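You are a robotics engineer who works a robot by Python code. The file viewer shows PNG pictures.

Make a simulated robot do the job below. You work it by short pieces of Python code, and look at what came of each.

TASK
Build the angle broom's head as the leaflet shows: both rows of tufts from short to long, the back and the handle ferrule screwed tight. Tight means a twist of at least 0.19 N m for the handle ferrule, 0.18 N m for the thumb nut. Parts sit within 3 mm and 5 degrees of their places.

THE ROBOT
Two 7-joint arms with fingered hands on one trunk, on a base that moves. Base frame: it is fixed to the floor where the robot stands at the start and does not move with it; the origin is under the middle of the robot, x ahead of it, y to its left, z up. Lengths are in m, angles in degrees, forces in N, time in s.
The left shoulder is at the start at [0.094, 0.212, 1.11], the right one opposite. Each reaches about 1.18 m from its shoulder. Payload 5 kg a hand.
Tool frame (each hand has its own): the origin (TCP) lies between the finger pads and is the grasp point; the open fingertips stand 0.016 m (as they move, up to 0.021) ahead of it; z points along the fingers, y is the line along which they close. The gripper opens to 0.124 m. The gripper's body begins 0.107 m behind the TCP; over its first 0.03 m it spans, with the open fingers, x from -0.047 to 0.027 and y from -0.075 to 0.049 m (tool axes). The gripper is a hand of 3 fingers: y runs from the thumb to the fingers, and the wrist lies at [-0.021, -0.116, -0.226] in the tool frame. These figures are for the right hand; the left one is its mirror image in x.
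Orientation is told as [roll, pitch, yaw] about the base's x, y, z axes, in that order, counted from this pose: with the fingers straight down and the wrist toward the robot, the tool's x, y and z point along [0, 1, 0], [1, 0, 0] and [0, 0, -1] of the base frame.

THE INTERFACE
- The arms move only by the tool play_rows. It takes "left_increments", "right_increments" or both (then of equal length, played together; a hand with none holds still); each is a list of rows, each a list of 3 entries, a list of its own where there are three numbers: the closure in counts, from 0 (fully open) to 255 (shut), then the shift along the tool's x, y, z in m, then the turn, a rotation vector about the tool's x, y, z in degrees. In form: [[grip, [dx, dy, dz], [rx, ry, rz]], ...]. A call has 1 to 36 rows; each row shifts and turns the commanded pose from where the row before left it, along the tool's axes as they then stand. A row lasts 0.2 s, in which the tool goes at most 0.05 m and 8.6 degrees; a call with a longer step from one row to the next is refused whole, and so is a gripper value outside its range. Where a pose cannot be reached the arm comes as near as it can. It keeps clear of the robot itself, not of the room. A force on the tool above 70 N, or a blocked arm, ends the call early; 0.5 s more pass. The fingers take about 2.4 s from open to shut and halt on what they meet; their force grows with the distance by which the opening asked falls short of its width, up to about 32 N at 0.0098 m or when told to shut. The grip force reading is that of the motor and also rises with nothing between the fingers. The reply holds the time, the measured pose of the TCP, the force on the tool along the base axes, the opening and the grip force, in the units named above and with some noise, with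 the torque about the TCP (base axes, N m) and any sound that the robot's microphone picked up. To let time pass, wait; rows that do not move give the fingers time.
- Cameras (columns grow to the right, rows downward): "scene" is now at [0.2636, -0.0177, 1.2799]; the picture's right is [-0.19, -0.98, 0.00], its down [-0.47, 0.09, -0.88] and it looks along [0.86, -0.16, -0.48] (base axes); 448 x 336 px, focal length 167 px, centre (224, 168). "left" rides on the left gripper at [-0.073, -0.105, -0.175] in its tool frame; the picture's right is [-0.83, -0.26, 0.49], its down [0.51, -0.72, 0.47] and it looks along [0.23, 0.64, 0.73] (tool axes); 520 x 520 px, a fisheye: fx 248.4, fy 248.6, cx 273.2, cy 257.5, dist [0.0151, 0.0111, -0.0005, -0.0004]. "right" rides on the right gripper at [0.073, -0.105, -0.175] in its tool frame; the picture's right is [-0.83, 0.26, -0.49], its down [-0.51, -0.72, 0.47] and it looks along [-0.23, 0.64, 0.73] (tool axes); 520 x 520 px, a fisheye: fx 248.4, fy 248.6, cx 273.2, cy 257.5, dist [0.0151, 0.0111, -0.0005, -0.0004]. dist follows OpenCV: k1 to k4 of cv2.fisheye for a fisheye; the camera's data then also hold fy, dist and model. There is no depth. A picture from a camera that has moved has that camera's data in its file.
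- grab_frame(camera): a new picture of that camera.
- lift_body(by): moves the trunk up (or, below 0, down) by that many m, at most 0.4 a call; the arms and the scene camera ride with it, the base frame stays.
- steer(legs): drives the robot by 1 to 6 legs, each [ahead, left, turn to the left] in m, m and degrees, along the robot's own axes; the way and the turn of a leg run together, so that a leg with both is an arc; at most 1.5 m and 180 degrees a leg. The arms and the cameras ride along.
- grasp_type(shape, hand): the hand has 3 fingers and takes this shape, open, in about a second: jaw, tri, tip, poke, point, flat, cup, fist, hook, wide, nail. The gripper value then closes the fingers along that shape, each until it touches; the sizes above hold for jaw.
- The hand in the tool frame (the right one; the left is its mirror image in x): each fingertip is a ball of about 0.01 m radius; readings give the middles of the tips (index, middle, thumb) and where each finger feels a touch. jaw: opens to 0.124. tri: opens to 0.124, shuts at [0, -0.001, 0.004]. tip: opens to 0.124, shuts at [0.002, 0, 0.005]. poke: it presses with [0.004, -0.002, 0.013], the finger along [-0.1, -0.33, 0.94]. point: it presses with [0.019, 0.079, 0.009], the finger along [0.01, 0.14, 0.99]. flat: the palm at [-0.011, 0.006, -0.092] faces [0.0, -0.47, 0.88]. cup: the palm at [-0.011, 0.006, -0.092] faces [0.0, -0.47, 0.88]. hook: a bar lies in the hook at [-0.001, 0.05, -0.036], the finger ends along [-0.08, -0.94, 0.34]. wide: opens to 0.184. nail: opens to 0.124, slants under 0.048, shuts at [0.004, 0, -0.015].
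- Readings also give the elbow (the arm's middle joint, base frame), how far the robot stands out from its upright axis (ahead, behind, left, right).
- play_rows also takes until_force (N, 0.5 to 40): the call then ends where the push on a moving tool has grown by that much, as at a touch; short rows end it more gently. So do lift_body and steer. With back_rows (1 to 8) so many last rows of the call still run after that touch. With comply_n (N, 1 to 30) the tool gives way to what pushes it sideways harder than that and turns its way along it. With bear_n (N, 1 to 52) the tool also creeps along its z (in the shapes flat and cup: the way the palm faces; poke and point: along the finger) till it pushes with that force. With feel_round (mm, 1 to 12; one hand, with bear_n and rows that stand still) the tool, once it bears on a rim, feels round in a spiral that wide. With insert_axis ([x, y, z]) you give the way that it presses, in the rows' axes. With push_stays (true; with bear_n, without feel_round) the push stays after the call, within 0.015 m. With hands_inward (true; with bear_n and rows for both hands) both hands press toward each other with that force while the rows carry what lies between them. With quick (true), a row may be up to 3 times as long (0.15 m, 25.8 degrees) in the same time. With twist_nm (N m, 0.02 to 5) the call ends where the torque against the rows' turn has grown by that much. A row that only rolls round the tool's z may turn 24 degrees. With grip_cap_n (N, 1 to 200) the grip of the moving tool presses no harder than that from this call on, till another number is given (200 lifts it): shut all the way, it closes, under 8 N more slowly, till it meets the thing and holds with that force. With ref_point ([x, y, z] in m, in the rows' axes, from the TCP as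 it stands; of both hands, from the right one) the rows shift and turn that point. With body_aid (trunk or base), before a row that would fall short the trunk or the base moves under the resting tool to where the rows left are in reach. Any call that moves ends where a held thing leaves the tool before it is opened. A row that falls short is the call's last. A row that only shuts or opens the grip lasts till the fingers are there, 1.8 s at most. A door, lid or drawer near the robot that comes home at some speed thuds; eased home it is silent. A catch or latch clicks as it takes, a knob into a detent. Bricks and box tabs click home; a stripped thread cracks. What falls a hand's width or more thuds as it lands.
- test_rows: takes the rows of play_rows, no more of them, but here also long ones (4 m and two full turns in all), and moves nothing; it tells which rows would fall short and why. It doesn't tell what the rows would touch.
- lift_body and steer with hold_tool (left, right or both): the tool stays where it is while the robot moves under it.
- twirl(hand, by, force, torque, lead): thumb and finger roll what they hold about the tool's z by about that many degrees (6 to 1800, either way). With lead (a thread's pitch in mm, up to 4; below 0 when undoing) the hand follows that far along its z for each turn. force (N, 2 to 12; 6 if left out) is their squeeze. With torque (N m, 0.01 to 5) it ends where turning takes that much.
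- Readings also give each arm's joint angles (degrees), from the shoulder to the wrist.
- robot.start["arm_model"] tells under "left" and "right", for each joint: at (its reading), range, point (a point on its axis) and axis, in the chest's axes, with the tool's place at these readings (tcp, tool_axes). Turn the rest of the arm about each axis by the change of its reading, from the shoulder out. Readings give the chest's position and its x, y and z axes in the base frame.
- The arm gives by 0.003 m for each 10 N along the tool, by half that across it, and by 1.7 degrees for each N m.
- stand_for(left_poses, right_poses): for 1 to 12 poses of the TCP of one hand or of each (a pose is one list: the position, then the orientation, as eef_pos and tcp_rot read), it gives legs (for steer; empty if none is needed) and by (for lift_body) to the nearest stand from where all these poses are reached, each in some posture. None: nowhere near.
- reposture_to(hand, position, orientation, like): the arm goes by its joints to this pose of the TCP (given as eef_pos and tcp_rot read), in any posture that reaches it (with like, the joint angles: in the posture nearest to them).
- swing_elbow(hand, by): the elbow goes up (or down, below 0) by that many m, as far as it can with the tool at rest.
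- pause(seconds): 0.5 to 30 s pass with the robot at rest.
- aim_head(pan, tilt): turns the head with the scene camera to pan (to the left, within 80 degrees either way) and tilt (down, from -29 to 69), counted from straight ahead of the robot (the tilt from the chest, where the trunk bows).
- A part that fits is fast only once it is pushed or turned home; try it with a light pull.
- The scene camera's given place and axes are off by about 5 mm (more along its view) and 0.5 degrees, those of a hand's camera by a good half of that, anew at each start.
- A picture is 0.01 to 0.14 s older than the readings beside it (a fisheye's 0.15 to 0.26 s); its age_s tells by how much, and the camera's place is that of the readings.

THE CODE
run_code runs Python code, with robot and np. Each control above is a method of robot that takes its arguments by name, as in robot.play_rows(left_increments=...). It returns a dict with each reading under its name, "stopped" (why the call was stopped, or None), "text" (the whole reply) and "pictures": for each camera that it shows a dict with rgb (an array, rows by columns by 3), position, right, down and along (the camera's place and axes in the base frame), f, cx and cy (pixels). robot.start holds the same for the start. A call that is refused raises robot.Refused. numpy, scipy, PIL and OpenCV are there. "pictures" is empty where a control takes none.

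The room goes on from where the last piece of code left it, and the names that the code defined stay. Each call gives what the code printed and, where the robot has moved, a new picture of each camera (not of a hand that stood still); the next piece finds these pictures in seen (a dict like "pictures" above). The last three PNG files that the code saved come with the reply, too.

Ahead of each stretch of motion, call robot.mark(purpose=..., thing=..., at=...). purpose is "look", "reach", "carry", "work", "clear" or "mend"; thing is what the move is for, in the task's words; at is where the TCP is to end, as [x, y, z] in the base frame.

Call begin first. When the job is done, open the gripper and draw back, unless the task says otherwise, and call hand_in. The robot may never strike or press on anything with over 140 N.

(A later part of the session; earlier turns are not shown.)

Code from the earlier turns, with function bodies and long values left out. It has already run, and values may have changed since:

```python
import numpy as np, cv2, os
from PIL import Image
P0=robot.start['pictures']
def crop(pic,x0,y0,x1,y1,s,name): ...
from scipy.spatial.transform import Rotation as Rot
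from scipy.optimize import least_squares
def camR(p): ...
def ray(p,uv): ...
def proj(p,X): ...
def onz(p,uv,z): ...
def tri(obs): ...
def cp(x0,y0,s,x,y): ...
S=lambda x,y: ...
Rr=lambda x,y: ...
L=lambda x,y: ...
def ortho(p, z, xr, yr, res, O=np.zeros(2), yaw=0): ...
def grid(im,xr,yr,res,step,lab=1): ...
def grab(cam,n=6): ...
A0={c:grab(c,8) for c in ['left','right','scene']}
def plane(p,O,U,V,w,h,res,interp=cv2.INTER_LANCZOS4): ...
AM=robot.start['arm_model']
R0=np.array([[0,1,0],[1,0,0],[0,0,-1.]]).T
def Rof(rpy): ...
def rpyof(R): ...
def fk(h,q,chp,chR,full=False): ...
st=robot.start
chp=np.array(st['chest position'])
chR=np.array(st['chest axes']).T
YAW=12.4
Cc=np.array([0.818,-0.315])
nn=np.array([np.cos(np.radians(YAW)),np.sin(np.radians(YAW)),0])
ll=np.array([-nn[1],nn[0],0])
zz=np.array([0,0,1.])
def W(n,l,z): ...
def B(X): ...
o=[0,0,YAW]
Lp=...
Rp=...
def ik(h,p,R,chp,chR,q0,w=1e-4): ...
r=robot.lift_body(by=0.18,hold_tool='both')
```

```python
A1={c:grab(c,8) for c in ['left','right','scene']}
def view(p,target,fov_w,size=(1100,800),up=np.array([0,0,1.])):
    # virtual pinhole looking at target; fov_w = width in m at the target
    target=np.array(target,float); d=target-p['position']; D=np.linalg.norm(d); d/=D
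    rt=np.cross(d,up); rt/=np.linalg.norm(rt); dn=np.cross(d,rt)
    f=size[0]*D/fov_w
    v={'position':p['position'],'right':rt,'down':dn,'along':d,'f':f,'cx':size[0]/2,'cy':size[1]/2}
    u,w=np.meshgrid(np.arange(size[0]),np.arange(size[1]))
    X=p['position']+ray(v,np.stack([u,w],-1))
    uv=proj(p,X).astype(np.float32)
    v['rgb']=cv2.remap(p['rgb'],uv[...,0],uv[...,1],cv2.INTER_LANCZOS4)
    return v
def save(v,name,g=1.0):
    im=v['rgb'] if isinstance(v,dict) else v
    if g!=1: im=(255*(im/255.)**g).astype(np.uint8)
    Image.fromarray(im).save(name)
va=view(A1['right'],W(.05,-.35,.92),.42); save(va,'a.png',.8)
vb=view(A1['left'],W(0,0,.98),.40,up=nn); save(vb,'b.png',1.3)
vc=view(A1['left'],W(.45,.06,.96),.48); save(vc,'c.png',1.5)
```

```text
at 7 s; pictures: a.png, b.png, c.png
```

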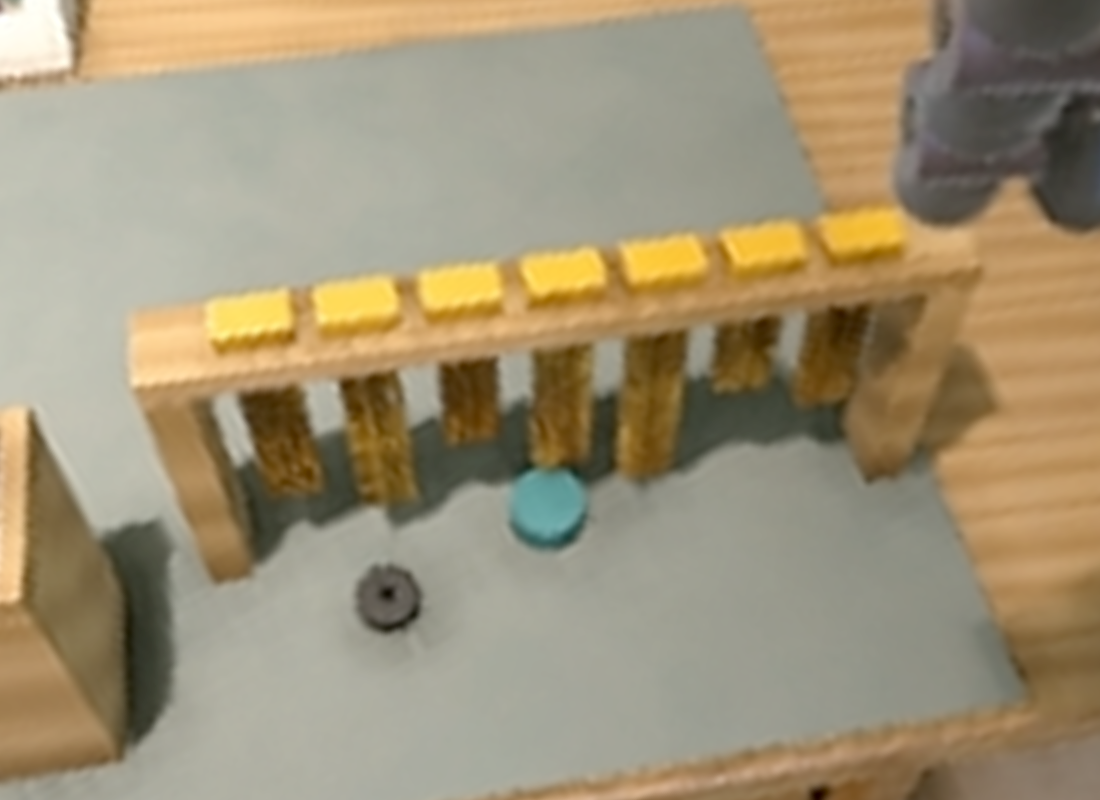

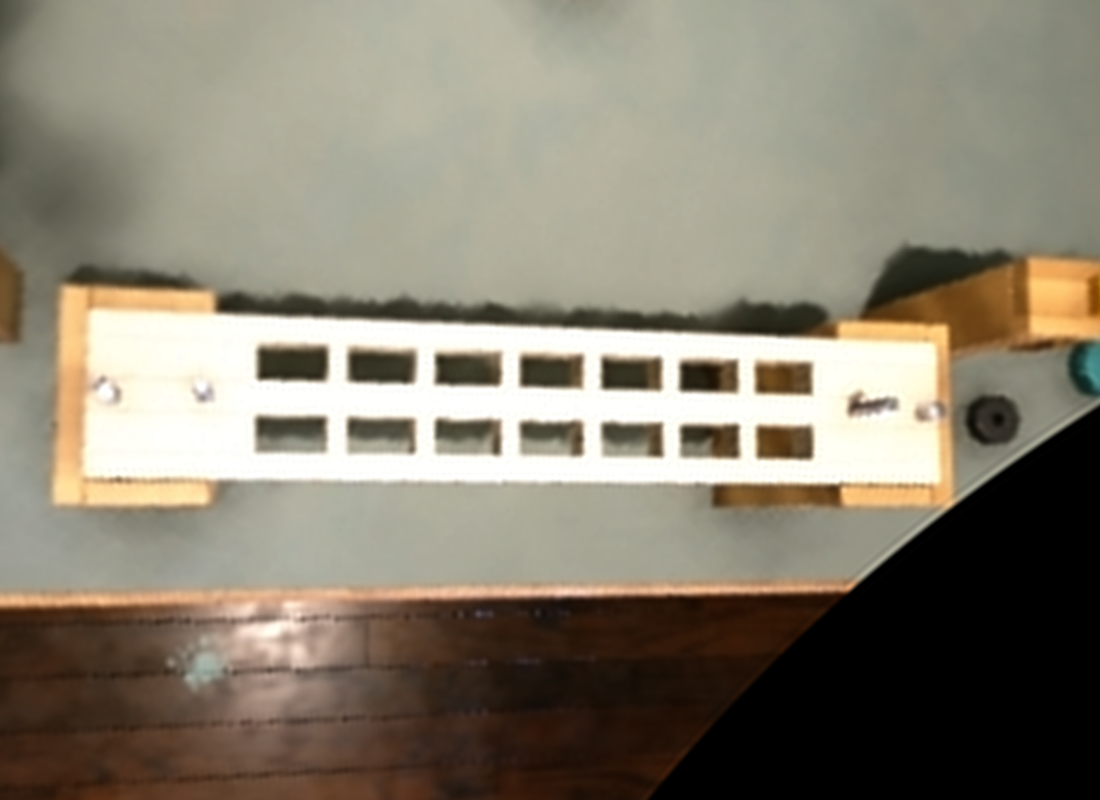

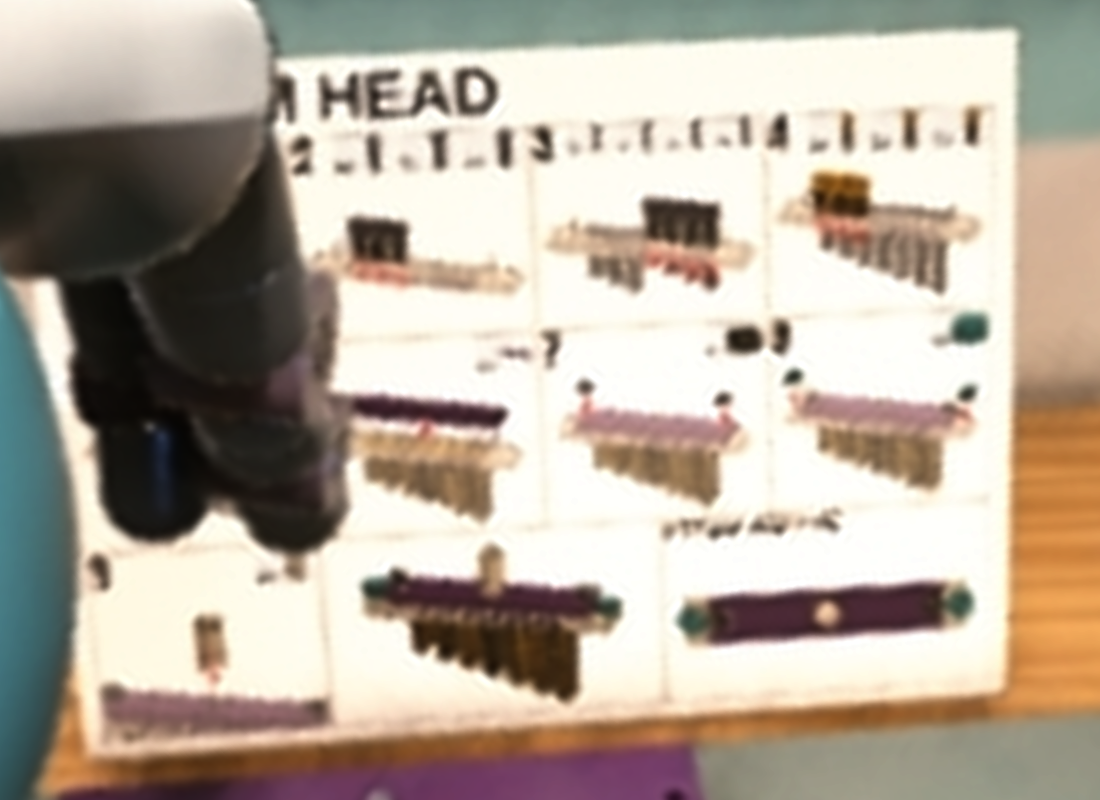

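```python
def front(p,n,lr,zr,res=.0004):
    return plane(p,W(n,lr[1],zr[1]),-ll,-zz,lr[1]-lr[0],zr[1]-zr[0],res)
def gam(im,g): return (255*(im/255.)**g).astype(np.uint8)
lr=(.19,.52);zr=(.82,1.01)
ims=[grid(gam(front(p,.046,lr,zr,.0005),.6),zr,lr,.0005,.02) for p in [A0['scene'],A0['right'],A0['left'],A1['scene']]]
save(np.vstack([np.hstack(ims[:2]),np.hstack(ims[2:])]),'a.png')
lr=(-.52,-.19)
ims=[grid(gam(front(p,.046,lr,zr,.0005),.7),zr,lr,.0005,.02) for p in [A0['scene'],A1['right'],A1['scene'],A0['right']]]
save(np.vstack([np.hstack(ims[:2]),np.hstack(ims[2:])]),'b.png')
lr=(-.2,.2);zr=(.93,1.03)
ims=[grid(front(p,-.028,lr,zr,.0004),zr,lr,.0004,.02) for p in [A0['scene'],A0['right'],A1['right'],A1['scene']]]
save(np.vstack(ims),'c.png')
```

```text
at 7 s; pictures: a.png, b.png, c.png
```

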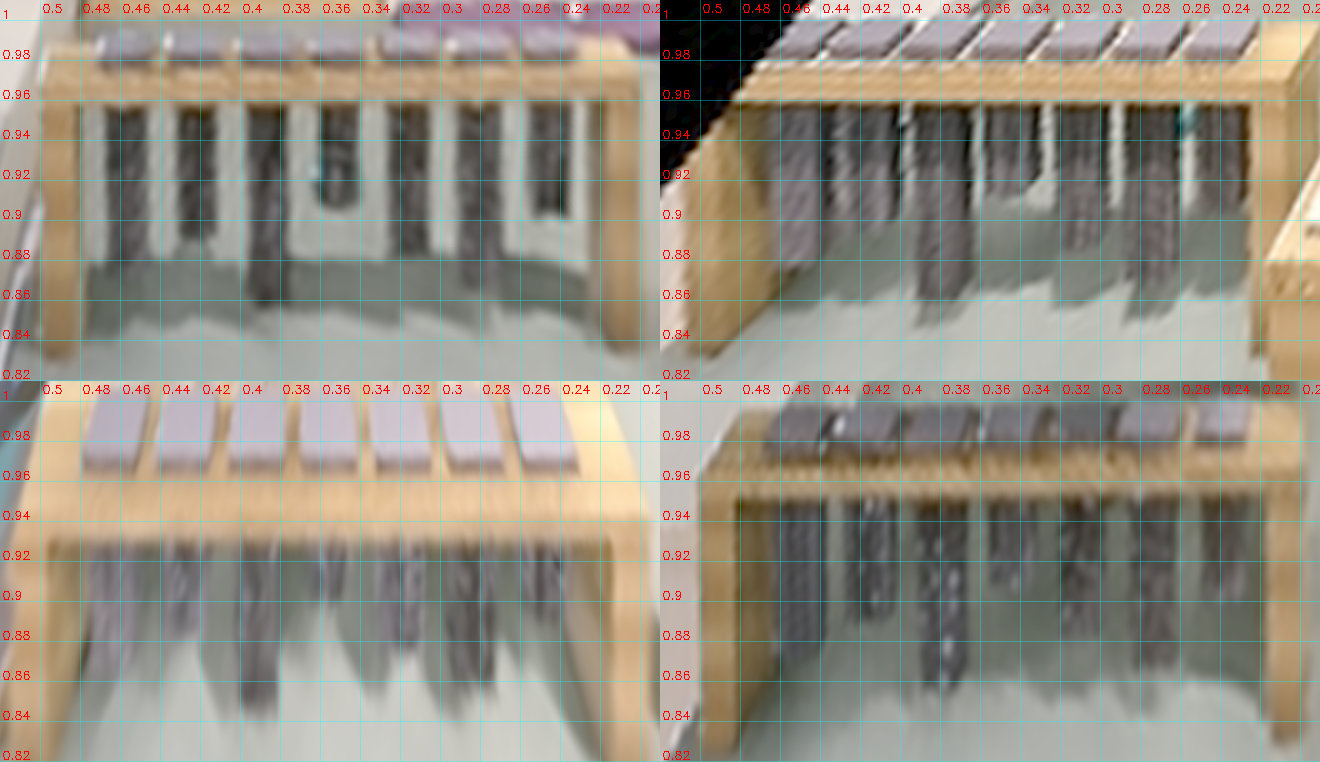

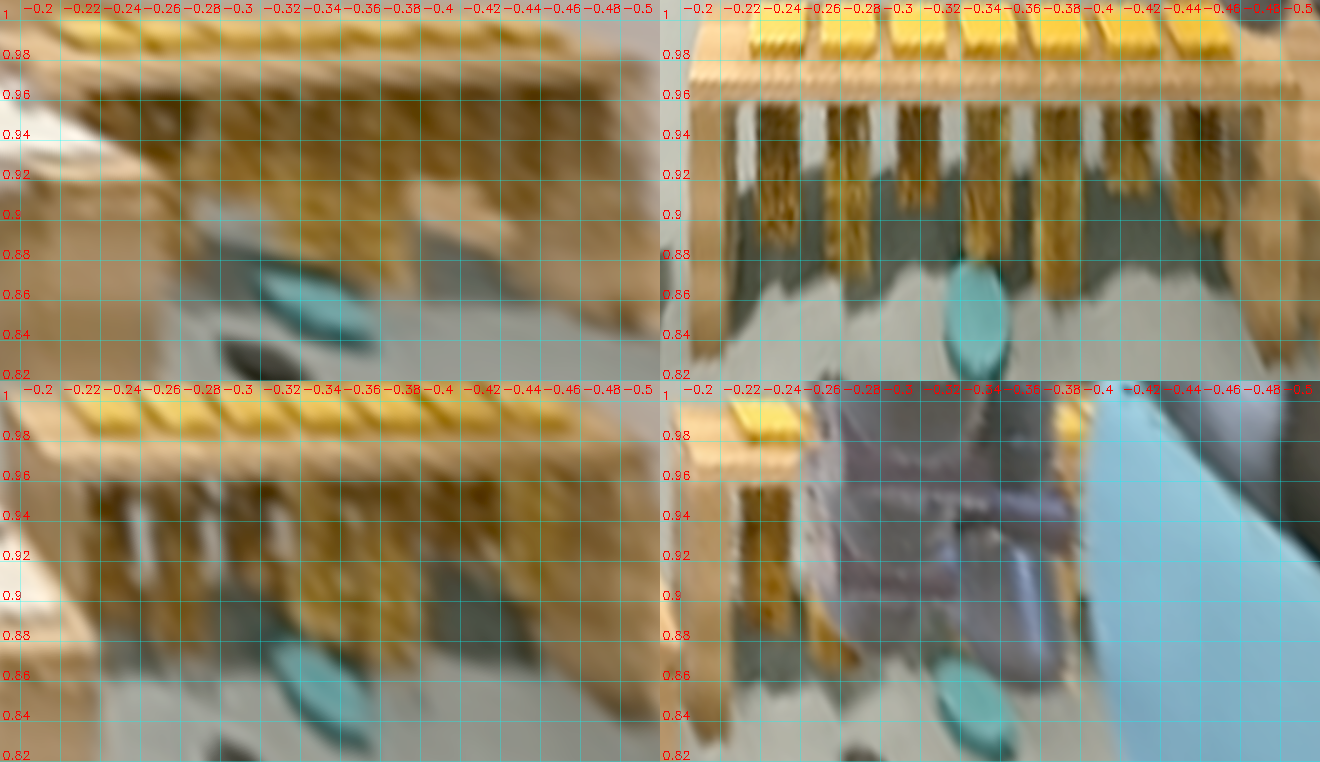

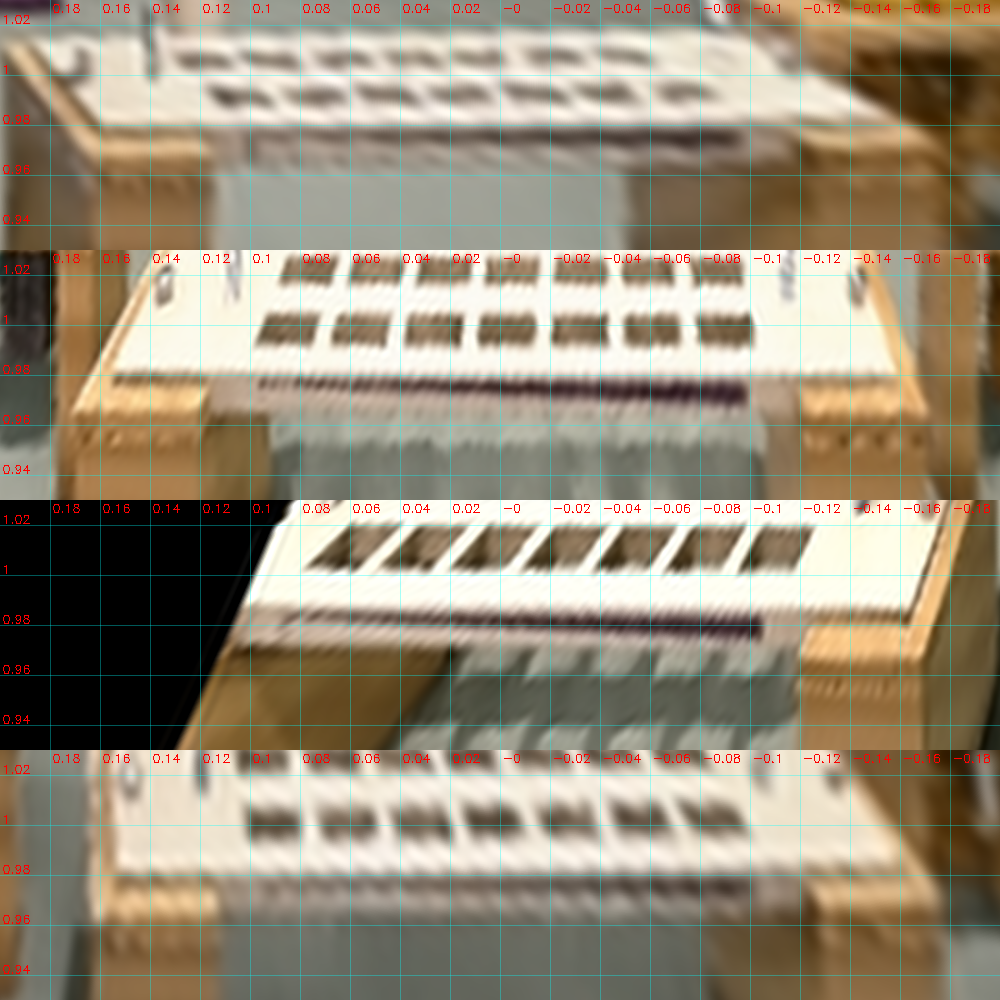

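```python
from scipy.spatial.transform import Slerp
from scipy.ndimage import gaussian_filter1d
ST={'r':r}
GR={'left':0,'right':0}
def pose(h,r=None):
    r=r or ST['r']; return np.array(r[h+'_eef_pos']),Rof(r[h+'_tcp_rot'])
def RB(yaw=0,pitch=0,roll=0):
    # orientation relative to the bench
    return Rot.from_euler('z',YAW,degrees=True).as_matrix()@Rof([roll,pitch,yaw])
def dense(p0,R0_,g0,wps,v,w,rnd):
    # wps: list of (pos,R or None,grip or None[,speed])
    P=[p0];Rs=[R0_];G=[g0];V=[]
    for wp in wps:
        P.append(np.array(wp[0],float)); Rs.append(Rs[-1] if len(wp)<2 or wp[1] is None else wp[1]); G.append(G[-1] if len(wp)<3 or wp[2] is None else wp[2]); V.append(wp[3] if len(wp)>3 else v)
    T=[0]
    for i in range(len(wps)):
        a=np.degrees(Rot.from_matrix(Rs[i].T@Rs[i+1]).magnitude())
        T.append(T[-1]+max(np.linalg.norm(P[i+1]-P[i])/V[i],a/w,abs(G[i+1]-G[i])/22.,1e-3))
    return np.array(P),Rs,np.array(G,float),np.array(T)
def plan(h,wps,v=.04,w=7.,rnd=.7,n=None,start=None):
    p0,R0_=start or pose(h)
    P,Rs,G,T=dense(p0,R0_,GR[h],wps,v,w,rnd)
    pad=2*rnd
    N=max(int(np.ceil(T[-1]+2*pad)),1)
    if n: N=n
    k=20; t=np.linspace(0,N,N*k+1); s=np.clip((t-pad)/max(N-2*pad,1e-6),0,1)*T[-1]
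    rv=np.array([Rot.from_matrix(R0_.T@R).as_rotvec() for R in Rs])
    Q=np.stack([np.interp(s,T,c) for c in np.hstack([P,rv,G[:,None]]).T],1)
    if rnd>0: Q=gaussian_filter1d(Q,rnd*k,axis=0,mode='nearest',truncate=2.0)
    Q=Q[::k]; Q[0]=np.hstack([P[0],rv[0],G[0]]); Q[-1]=np.hstack([P[-1],rv[-1],G[-1]])
    rows=[];Rp=R0_;pp=p0
    for q in Q[1:]:
        R=R0_@Rot.from_rotvec(q[3:6]).as_matrix()
        rows.append([int(round(q[6])),(Rp.T@(q[:3]-pp)).round(6).tolist(),np.degrees(Rot.from_matrix(Rp.T@R).as_rotvec()).round(4).tolist()])
        Rp=R;pp=q[:3]
    return rows
def brief(r,hs=('left','right')):
    print('t',r['t'],'stopped:',r['stopped'])
    for h in hs:
        p,R=pose(h,r)
        print(h,'B',B(p),'rot',r[h+'_tcp_rot'],'F',r[h+'_wrist_force'],'M',r[h+'_moment'],'w',r[h+'_grip_width'],'ff',r[h+'_finger_force'],'elb',B(r[h+'_elbow']).round(2),'q',np.round(r[h+'_joint angles']).astype(int).tolist())
    known=('t:','left_','right_','trunk travel','robot x','stands out','chest','head pan')
    for ln in r['text'].split('\n'):
        if not ln.startswith(known) or 'touch' in ln: print('  >',ln)
def play(rows,quiet=False,**kw):
    r=robot.play_rows(**{h+'_increments':x for h,x in rows.items()},**kw); ST['r']=r
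    for h,x in rows.items(): GR[h]=x[-1][0]
    if not quiet: brief(r,tuple(rows))
    return r
def both(wl,wr,**kw):
    n=max(len(plan('left',wl,**kw)),len(plan('right',wr,**kw)))
    return {'left':plan('left',wl,n=n,**kw),'right':plan('right',wr,n=n,**kw)}
def test(rows): print(robot.test_rows(**{h+'_increments':x for h,x in rows.items()})['text'])
print(B(pose('left')[0]),B(pose('right')[0]))
rows=both([(W(.05,.353,1.07),RB(),0)],[(W(.08,-.17,1.14),RB(-20),0),(W(.25,-.05,.975),RB(-25),0)])
print(len(rows['left'])); test(rows)
```

```text
[0.0771 0.1553 1.2158] [-0.1752 -0.3838  1.1817]
18
every row is in reach
left fingertips at the last pose, as now bent (base frame): [[0.863, 0.048, 1.067], [0.858, 0.072, 1.066], [0.721, 0.025, 1.068]]
right fingertips at the last pose, as now bent (base frame): [[1.145, -0.318, 0.972], [1.141, -0.343, 0.971], [1.004, -0.296, 0.974]]
at 7 s; pictures: scene
```

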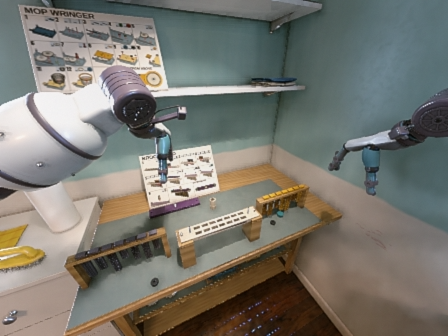

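```python
robot.mark(purpose='look',thing='the leaflet',at=W(.25,-.05,.975).tolist())
r=play(rows)
A2={c:grab(c,8) for c in ['left','right','scene']}
TL=W(.528,.271,1.09);TR=W(.526,-.144,1.09);BR=W(.385,-.144,.835)
U=(TR-TL)/np.linalg.norm(TR-TL); V=(BR-TR)-U*((BR-TR)@U); V/=np.linalg.norm(V)
save(plane(A2['right'],TL-.01*U-.01*V,U,V,.44,.32,.0003),'a.png',1.3)
save(view(A2['left'],W(.05,.353,.98),.28),'b.png')
```

```text
t 11.1 stopped: None
left B [0.0524 0.3555 1.0685] rot [0.0, -0.3, 12.4] F [0.4, 0.3, 0.3] M [0.02, 0.0, 0.03] w 0.1237 ff 0.0 elb [-0.22  0.78  1.21] q [88, 64, -62, 129, 50, -90, 70]
right B [ 0.2512 -0.0515  0.9785] rot [-0.1, 0.1, -12.5] F [-0.5, -0.7, -0.7] M [0.02, 0.03, 0.01] w 0.1238 ff 0.1 elb [-0.25 -0.2   1.07] q [81, 18, -47, 78, 23, -87, 49]
  > left joints allow a turn about the tool's z of: [240.0, -100.0]
  > right joints allow a turn about the tool's z of: [90.0, -120.0]
at 11 s; pictures: scene, right, left, a.png, b.png
```

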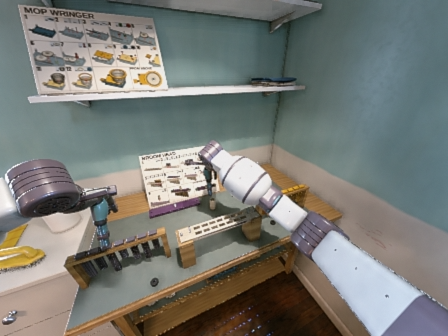

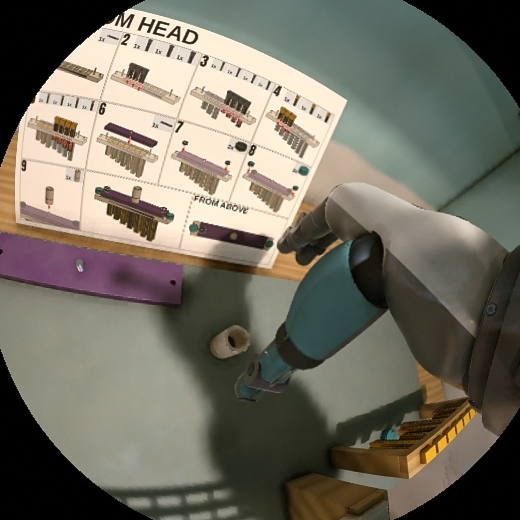

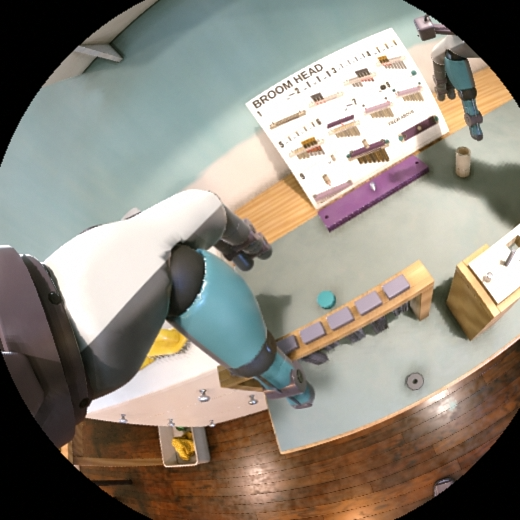

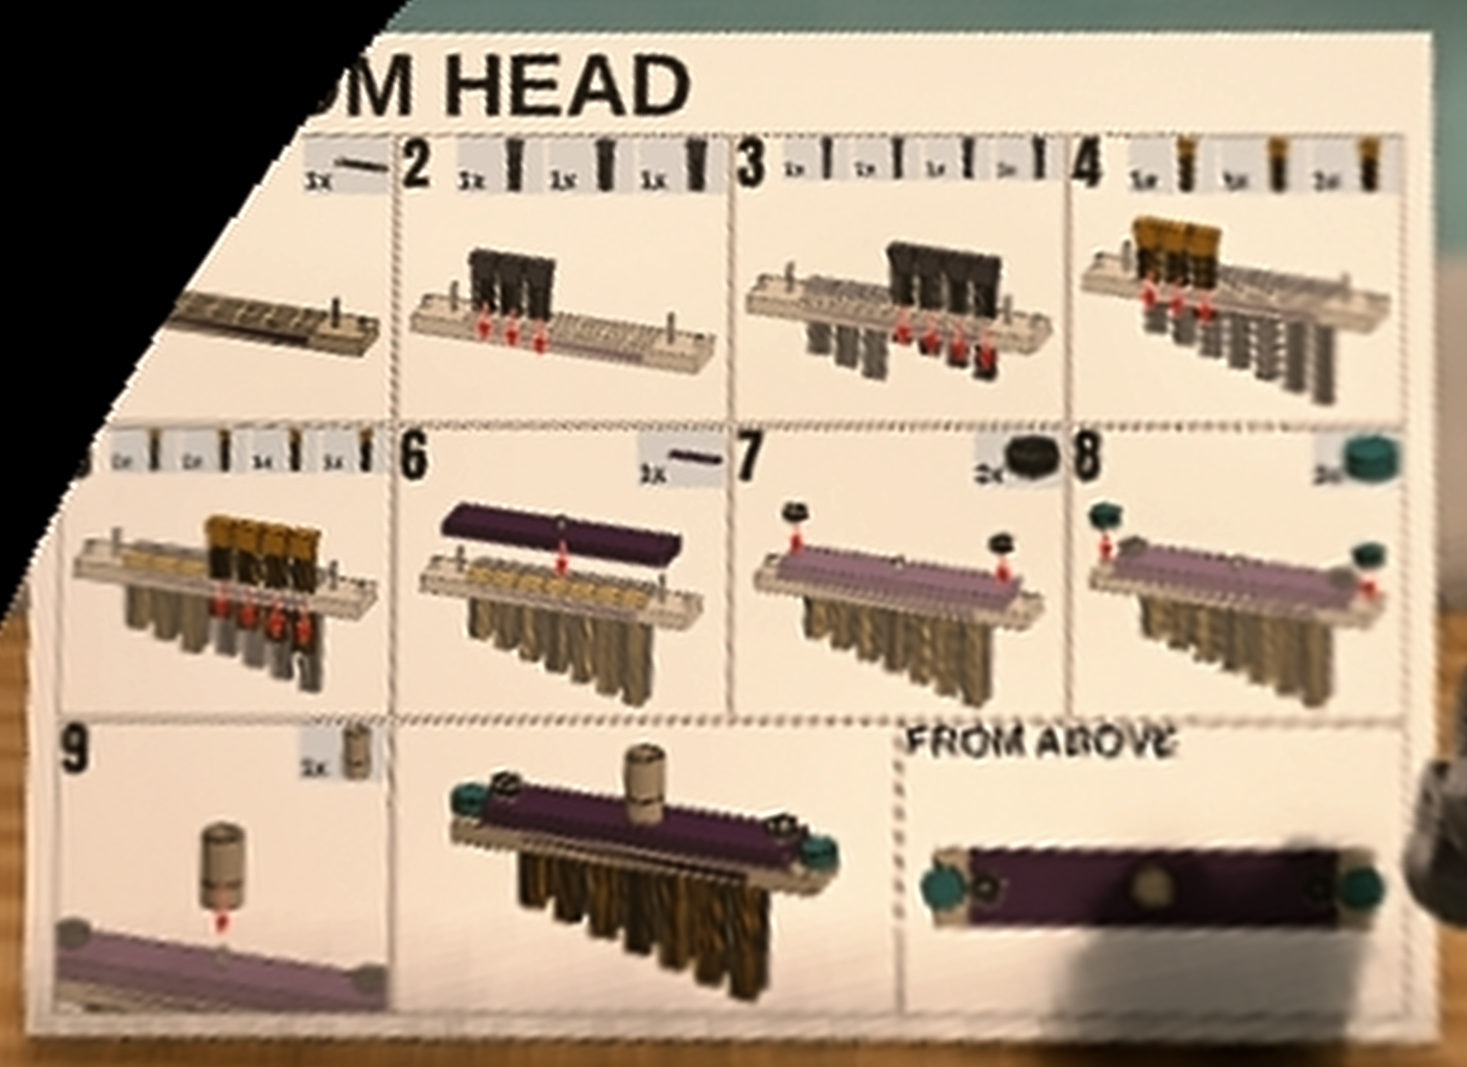

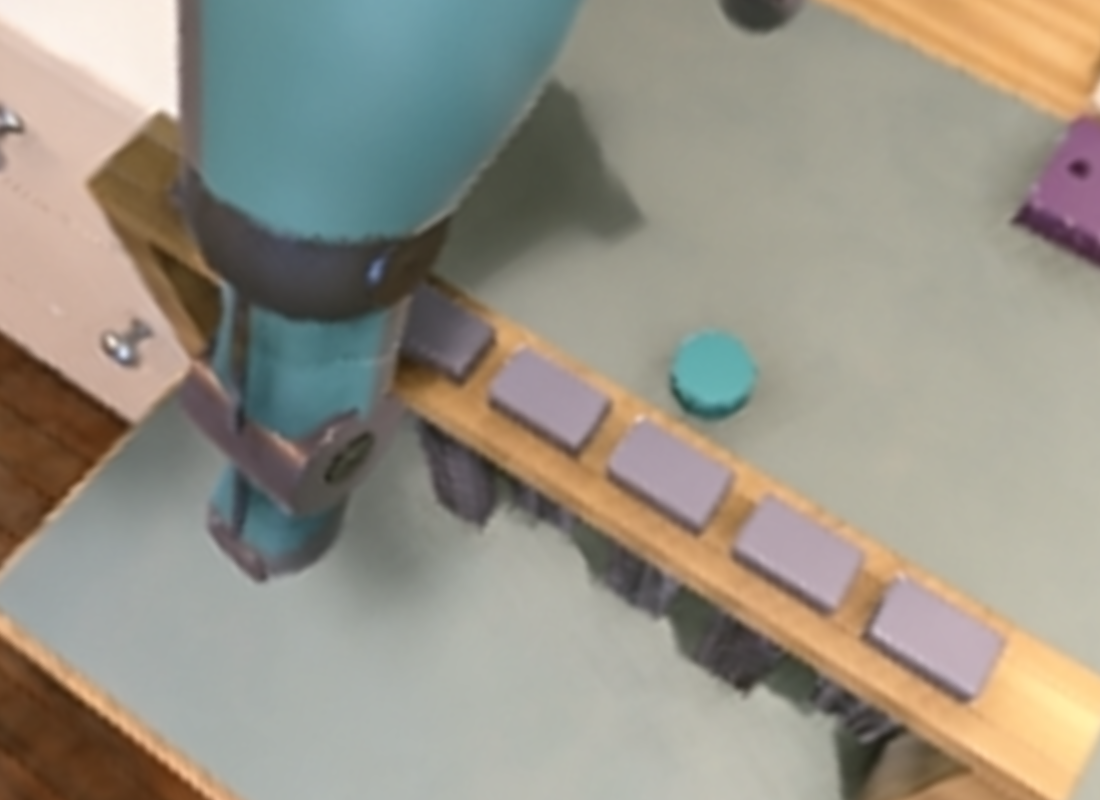

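```python
rows={'right':plan('right',[(W(.22,-.07,1.06),RB(-20),0),(W(.05,-.17,1.08),RB(10),0),(W(-.10,-.25,1.05),RB(40),0),(W(-.13,-.26,.97),RB(45),0)])}
print(len(rows['right'])); t=robot.test_rows(right_increments=rows['right'])['text']; print(t)
if t.startswith('every'):
    robot.mark(purpose='clear',thing='the leaflet',at=W(-.13,-.26,.97).tolist())
    r=play(rows)
    A3={c:grab(c,8) for c in ['left','right']}
    save(view(A3['right'],W(0,0,.97),.34),'a.png')
    ps=np.array([robot.grab_frame(camera='left')['pictures']['left']['position'] for i in range(6)]); print(ps)
```

```text
17
every row is in reach
right fingertips at the last pose, as now bent (base frame): [[0.776, -0.532, 0.963], [0.798, -0.544, 0.962], [0.707, -0.657, 0.965]]
t 14.7 stopped: None
right B [-0.1304 -0.2577  0.9678] rot [0.1, -0.3, 57.1] F [0.8, 0.8, -0.4] M [-0.02, -0.03, -0.02] w 0.1238 ff 0.1 elb [-0.63 -0.44  1.12] q [40, 69, -16, 114, 91, -68, -31]
  > right joints allow a turn about the tool's z of: [110.0, -160.0]
[[ 0.7046 -0.0507  1.245 ]
 [ 0.7046 -0.0507  1.245 ]
 [ 0.7046 -0.0507  1.245 ]
 [ 0.7046 -0.0507  1.245 ]
 [ 0.7046 -0.0507  1.245 ]
 [ 0.7046 -0.0507  1.245 ]]
at 15 s; pictures: scene, right, a.png
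```

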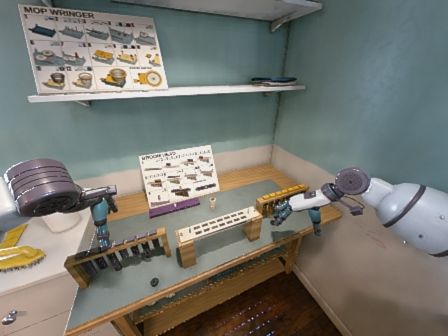

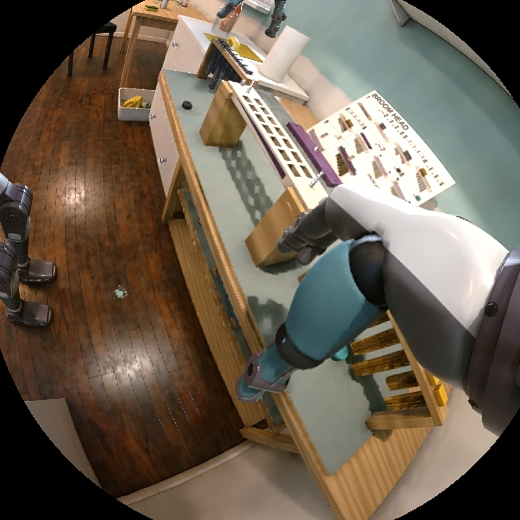

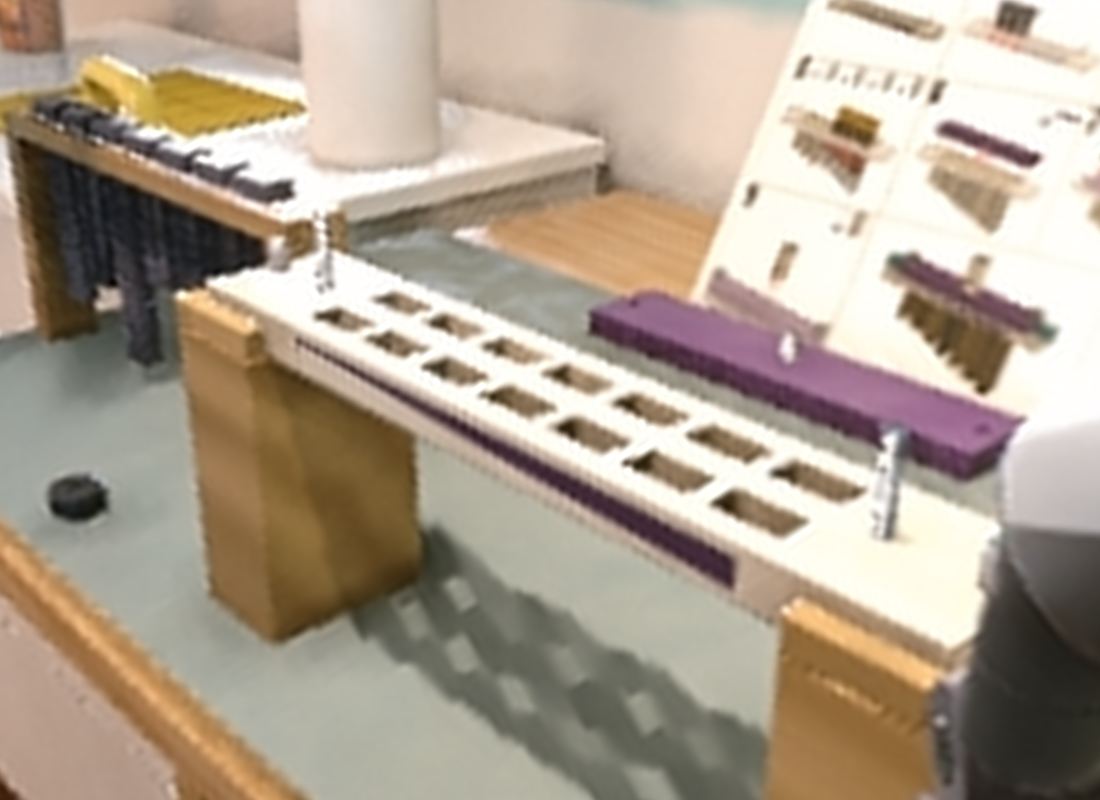

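```python
brief(r)
def top(p,z,nr,lr,res=.0003):
    return plane(p,W(nr[1],lr[1],z),-ll,-nn,lr[1]-lr[0],nr[1]-nr[0],res)
nr=(-.05,.05);lr=(-.18,.18)
ims=[grid(top(p,.98,nr,lr,.0004),nr,lr,.0004,.02) for p in [A0['left'],A0['right'],A1['left'],A1['right'],A3['right']]]
save(np.vstack(ims),'a.png')
nr=(.01,.09);lr=(.19,.52)
ims=[grid(top(p,.987,nr,lr,.0003),nr,lr,.0003,.02) for p in [A0['left'],A0['right'],A1['left'],A3['left']]]
save(np.vstack(ims),'b.png')
```

```text
t 14.7 stopped: None
left B [0.0523 0.3558 1.0688] rot [0.0, -0.3, 12.4] F [0.1, -0.1, 0.0] M [0.02, -0.01, 0.02] w 0.1237 ff 0.0 elb [-0.22  0.78  1.21] q [88, 64, -61, 129, 50, -90, 70]
right B [-0.1304 -0.2577  0.9678] rot [0.1, -0.3, 57.1] F [0.8, 0.8, -0.4] M [-0.02, -0.03, -0.02] w 0.1238 ff 0.1 elb [-0.63 -0.44  1.12] q [40, 69, -16, 114, 91, -68, -31]
  > right joints allow a turn about the tool's z of: [110.0, -160.0]
at 15 s; pictures: a.png, b.png
```

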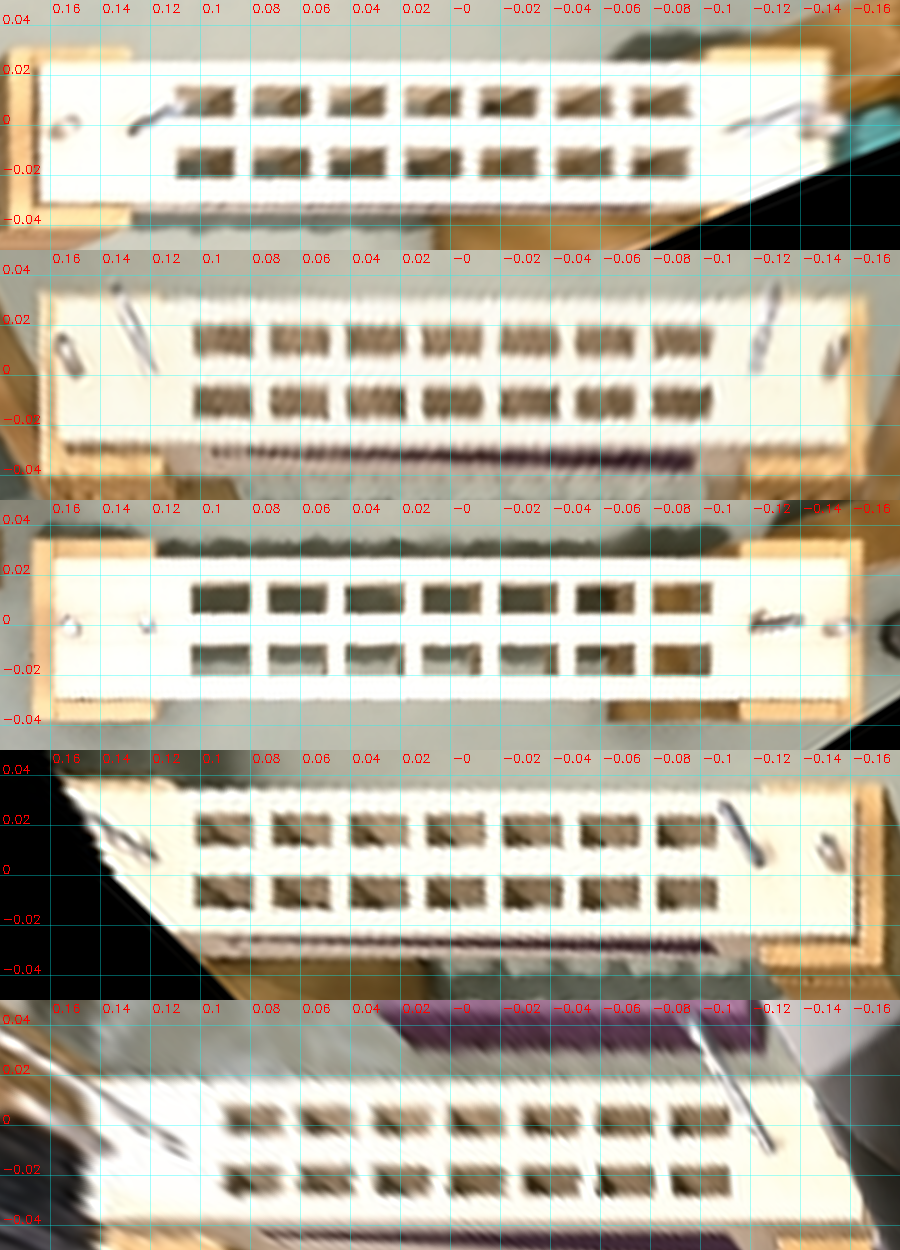

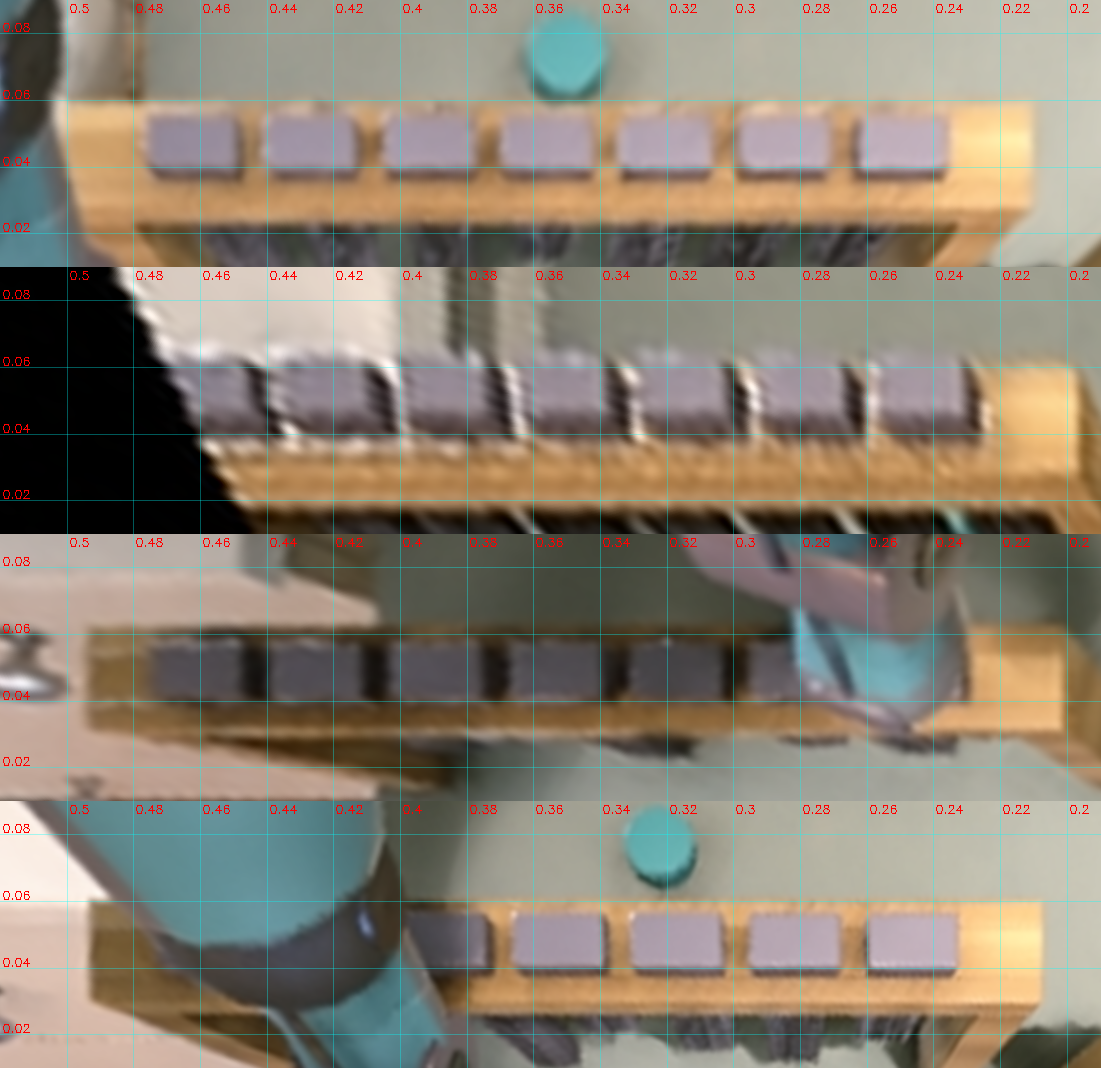

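```python
OBS=[]  # (name, viewkey, uv, sigma)
VW={}
def reg(key,p,cam): VW[key]=(p,cam)
for i,A in enumerate([A0,A1,A2,A3]):
    for c,p in A.items(): reg(f'{c[0]}{i}',p,c)
def gray(im): return im.astype(np.float32).mean(2)
def subpix(m):
    j,i=np.unravel_index(np.argmax(m),m.shape)
    if 0<i<m.shape[1]-1 and 0<j<m.shape[0]-1:
        dx=.5*(m[j,i-1]-m[j,i+1])/(m[j,i-1]-2*m[j,i]+m[j,i+1]); dy=.5*(m[j-1,i]-m[j+1,i])/(m[j-1,i]-2*m[j,i]+m[j+1,i])
        return i+dx,j+dy,m[j,i]
    return i,j,-1
def rect_edge(p,n0,l0,z,wn,wl,srch=.004,res=.0002,chan=None,sign=1,clip=None,blur=.0007):
    # centre of a flat rectangle by edge response; sign=+1: inside darker
    m=srch+.004
    nr=(n0-wn/2-m,n0+wn/2+m); lr=(l0-wl/2-m,l0+wl/2+m)
    im=top(p,z,nr,lr,res).astype(np.float32)
    g=im.mean(2) if chan is None else chan(im)
    if clip is not None: g=np.clip(g,*clip(g))
    g=cv2.GaussianBlur(g,(0,0),blur/res)
    gx=cv2.Sobel(g,cv2.CV_32F,1,0); gy=cv2.Sobel(g,cv2.CV_32F,0,1)
    a=int(round(wl/res));b=int(round(wn/res))
    Kx=np.zeros((b+1,a+1),np.float32);Ky=Kx.copy()
    Kx[b//6:-b//6,0]=-sign;Kx[b//6:-b//6,-1]=sign;Ky[0,a//6:-a//6]=-sign;Ky[-1,a//6:-a//6]=sign
    sc=cv2.matchTemplate(gx,Kx,cv2.TM_CCORR)+cv2.matchTemplate(gy,Ky,cv2.TM_CCORR)
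    k=int(.004/res); sc=sc[k:-k,k:-k]
    i,j,s=subpix(sc)
    return nr[1]-(j+k+b/2)*res, lr[1]-(i+k+a/2)*res, s
slotclip=lambda g:(np.percentile(g,90)*.68,255)
guess={'l0':(-.003,.007),'r0':(.0015,-.001),'l1':(-.001,0),'r1':(.005,-.002),'r3':(-.0105,-.0105)}
for k,(dn,dl) in guess.items():
    p=VW[k][0]; out=[]
    for row,n0 in enumerate([.0123,-.0123]):
        for i in range(7):
            n_,l_,s=rect_edge(p,n0+dn,.0915-.0305*i+dl,.98,.012,.0235,.003,clip=slotclip)
            if s>0: OBS.append((f'slot{row}{i}',k,proj(p,W(n_,l_,.98)),.25)); out.append((n_,l_))
    print(k,np.round(np.array(out).T*1000,1))
bl=lambda im:(im[...,0]-im[...,2])/(im.mean(2)+10)*100
for k,ids,(n0,l0,dl) in [('l0',range(7),(.0465,.462,.0355)),('l3',range(3,7),(.048,.459,.0355)),('l1',range(5),(.049,.461,.0355))]:
    p=VW[k][0]; out=[]
    for i in ids:
        n_,l_,s=rect_edge(p,n0,l0-dl*i,.987,.018,.027,.003,chan=bl); out.append((n_,l_,s))
    print(k,np.round(np.array(out).T*1000,1))
```

```text
l0 [[  9.2   9.3   9.1   9.    9.1   8.9   9.  -15.4 -15.4 -15.5 -15.5 -15.3 -15.5 -15.6]
 [ 97.7  67.5  37.2   6.8 -23.2 -53.5 -83.6  97.9  67.5  37.2   6.6 -23.2 -53.6 -83.5]]
r0 [[ 14.3  14.   14.1  13.7  13.7  13.7  13.6 -10.6 -10.9 -10.7 -11.  -10.9 -11.3 -11.1]
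 [ 90.9  60.2  29.7  -0.6 -31.7 -61.8 -92.7  91.   60.5  29.5  -0.4 -31.6 -61.9 -92.6]]
l1 [[ 10.6  10.5  10.5  10.6  10.5  10.6  10.6 -13.7 -13.6 -13.7 -13.6 -13.6 -13.8 -14.1]
 [ 91.8  61.2  30.4  -0.3 -31.1 -61.8 -92.6  91.8  61.   30.1  -0.6 -31.4 -61.9 -92.6]]
r1 [[ 17.2  17.5  18.2  17.9  17.7  18.1  17.9  -7.7  -7.8  -8.   -6.6  -6.4  -6.6  -6.9]
 [ 90.6  59.8  28.9  -1.9 -32.7 -63.7 -94.2  90.7  59.7  28.8  -2.  -33.3 -63.7 -95.4]]
r3 [[   1.9    1.6    1.4    1.3    1.5    1.4    1.5  -22.1  -22.2  -22.3  -22.1  -22.4  -22.4  -22.5]
 [  78.8   49.7   19.7  -10.1  -40.   -69.7 -100.    79.4   49.7   19.3  -10.6  -40.   -70.2 -100. ]]
l0 [[     46.6      46.5      46.8      46.5      46.6      46.8      46.6]
 [    462.      426.9     391.8     356.7     320.8     285.      249.8]
 [4113885.7 4352075.2 4725573.2 4422095.7 4295364.3 4451244.6 4415519.5]]
l3 [[     47.8      47.6      47.6      47.4]
 [    352.5     317.1     281.9     246.6]
 [6952911.1 6987067.4 7023299.3 7069870.1]]
l1 [[     49.6      48.4      48.2      48.6      49.2]
 [    460.      423.4     391.2     354.5     316. ]
 [4086775.4 4407064.5 4728774.9 4685687.5   -1000. ]]
at 15 s; pictures: none, as the robot has not moved
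```

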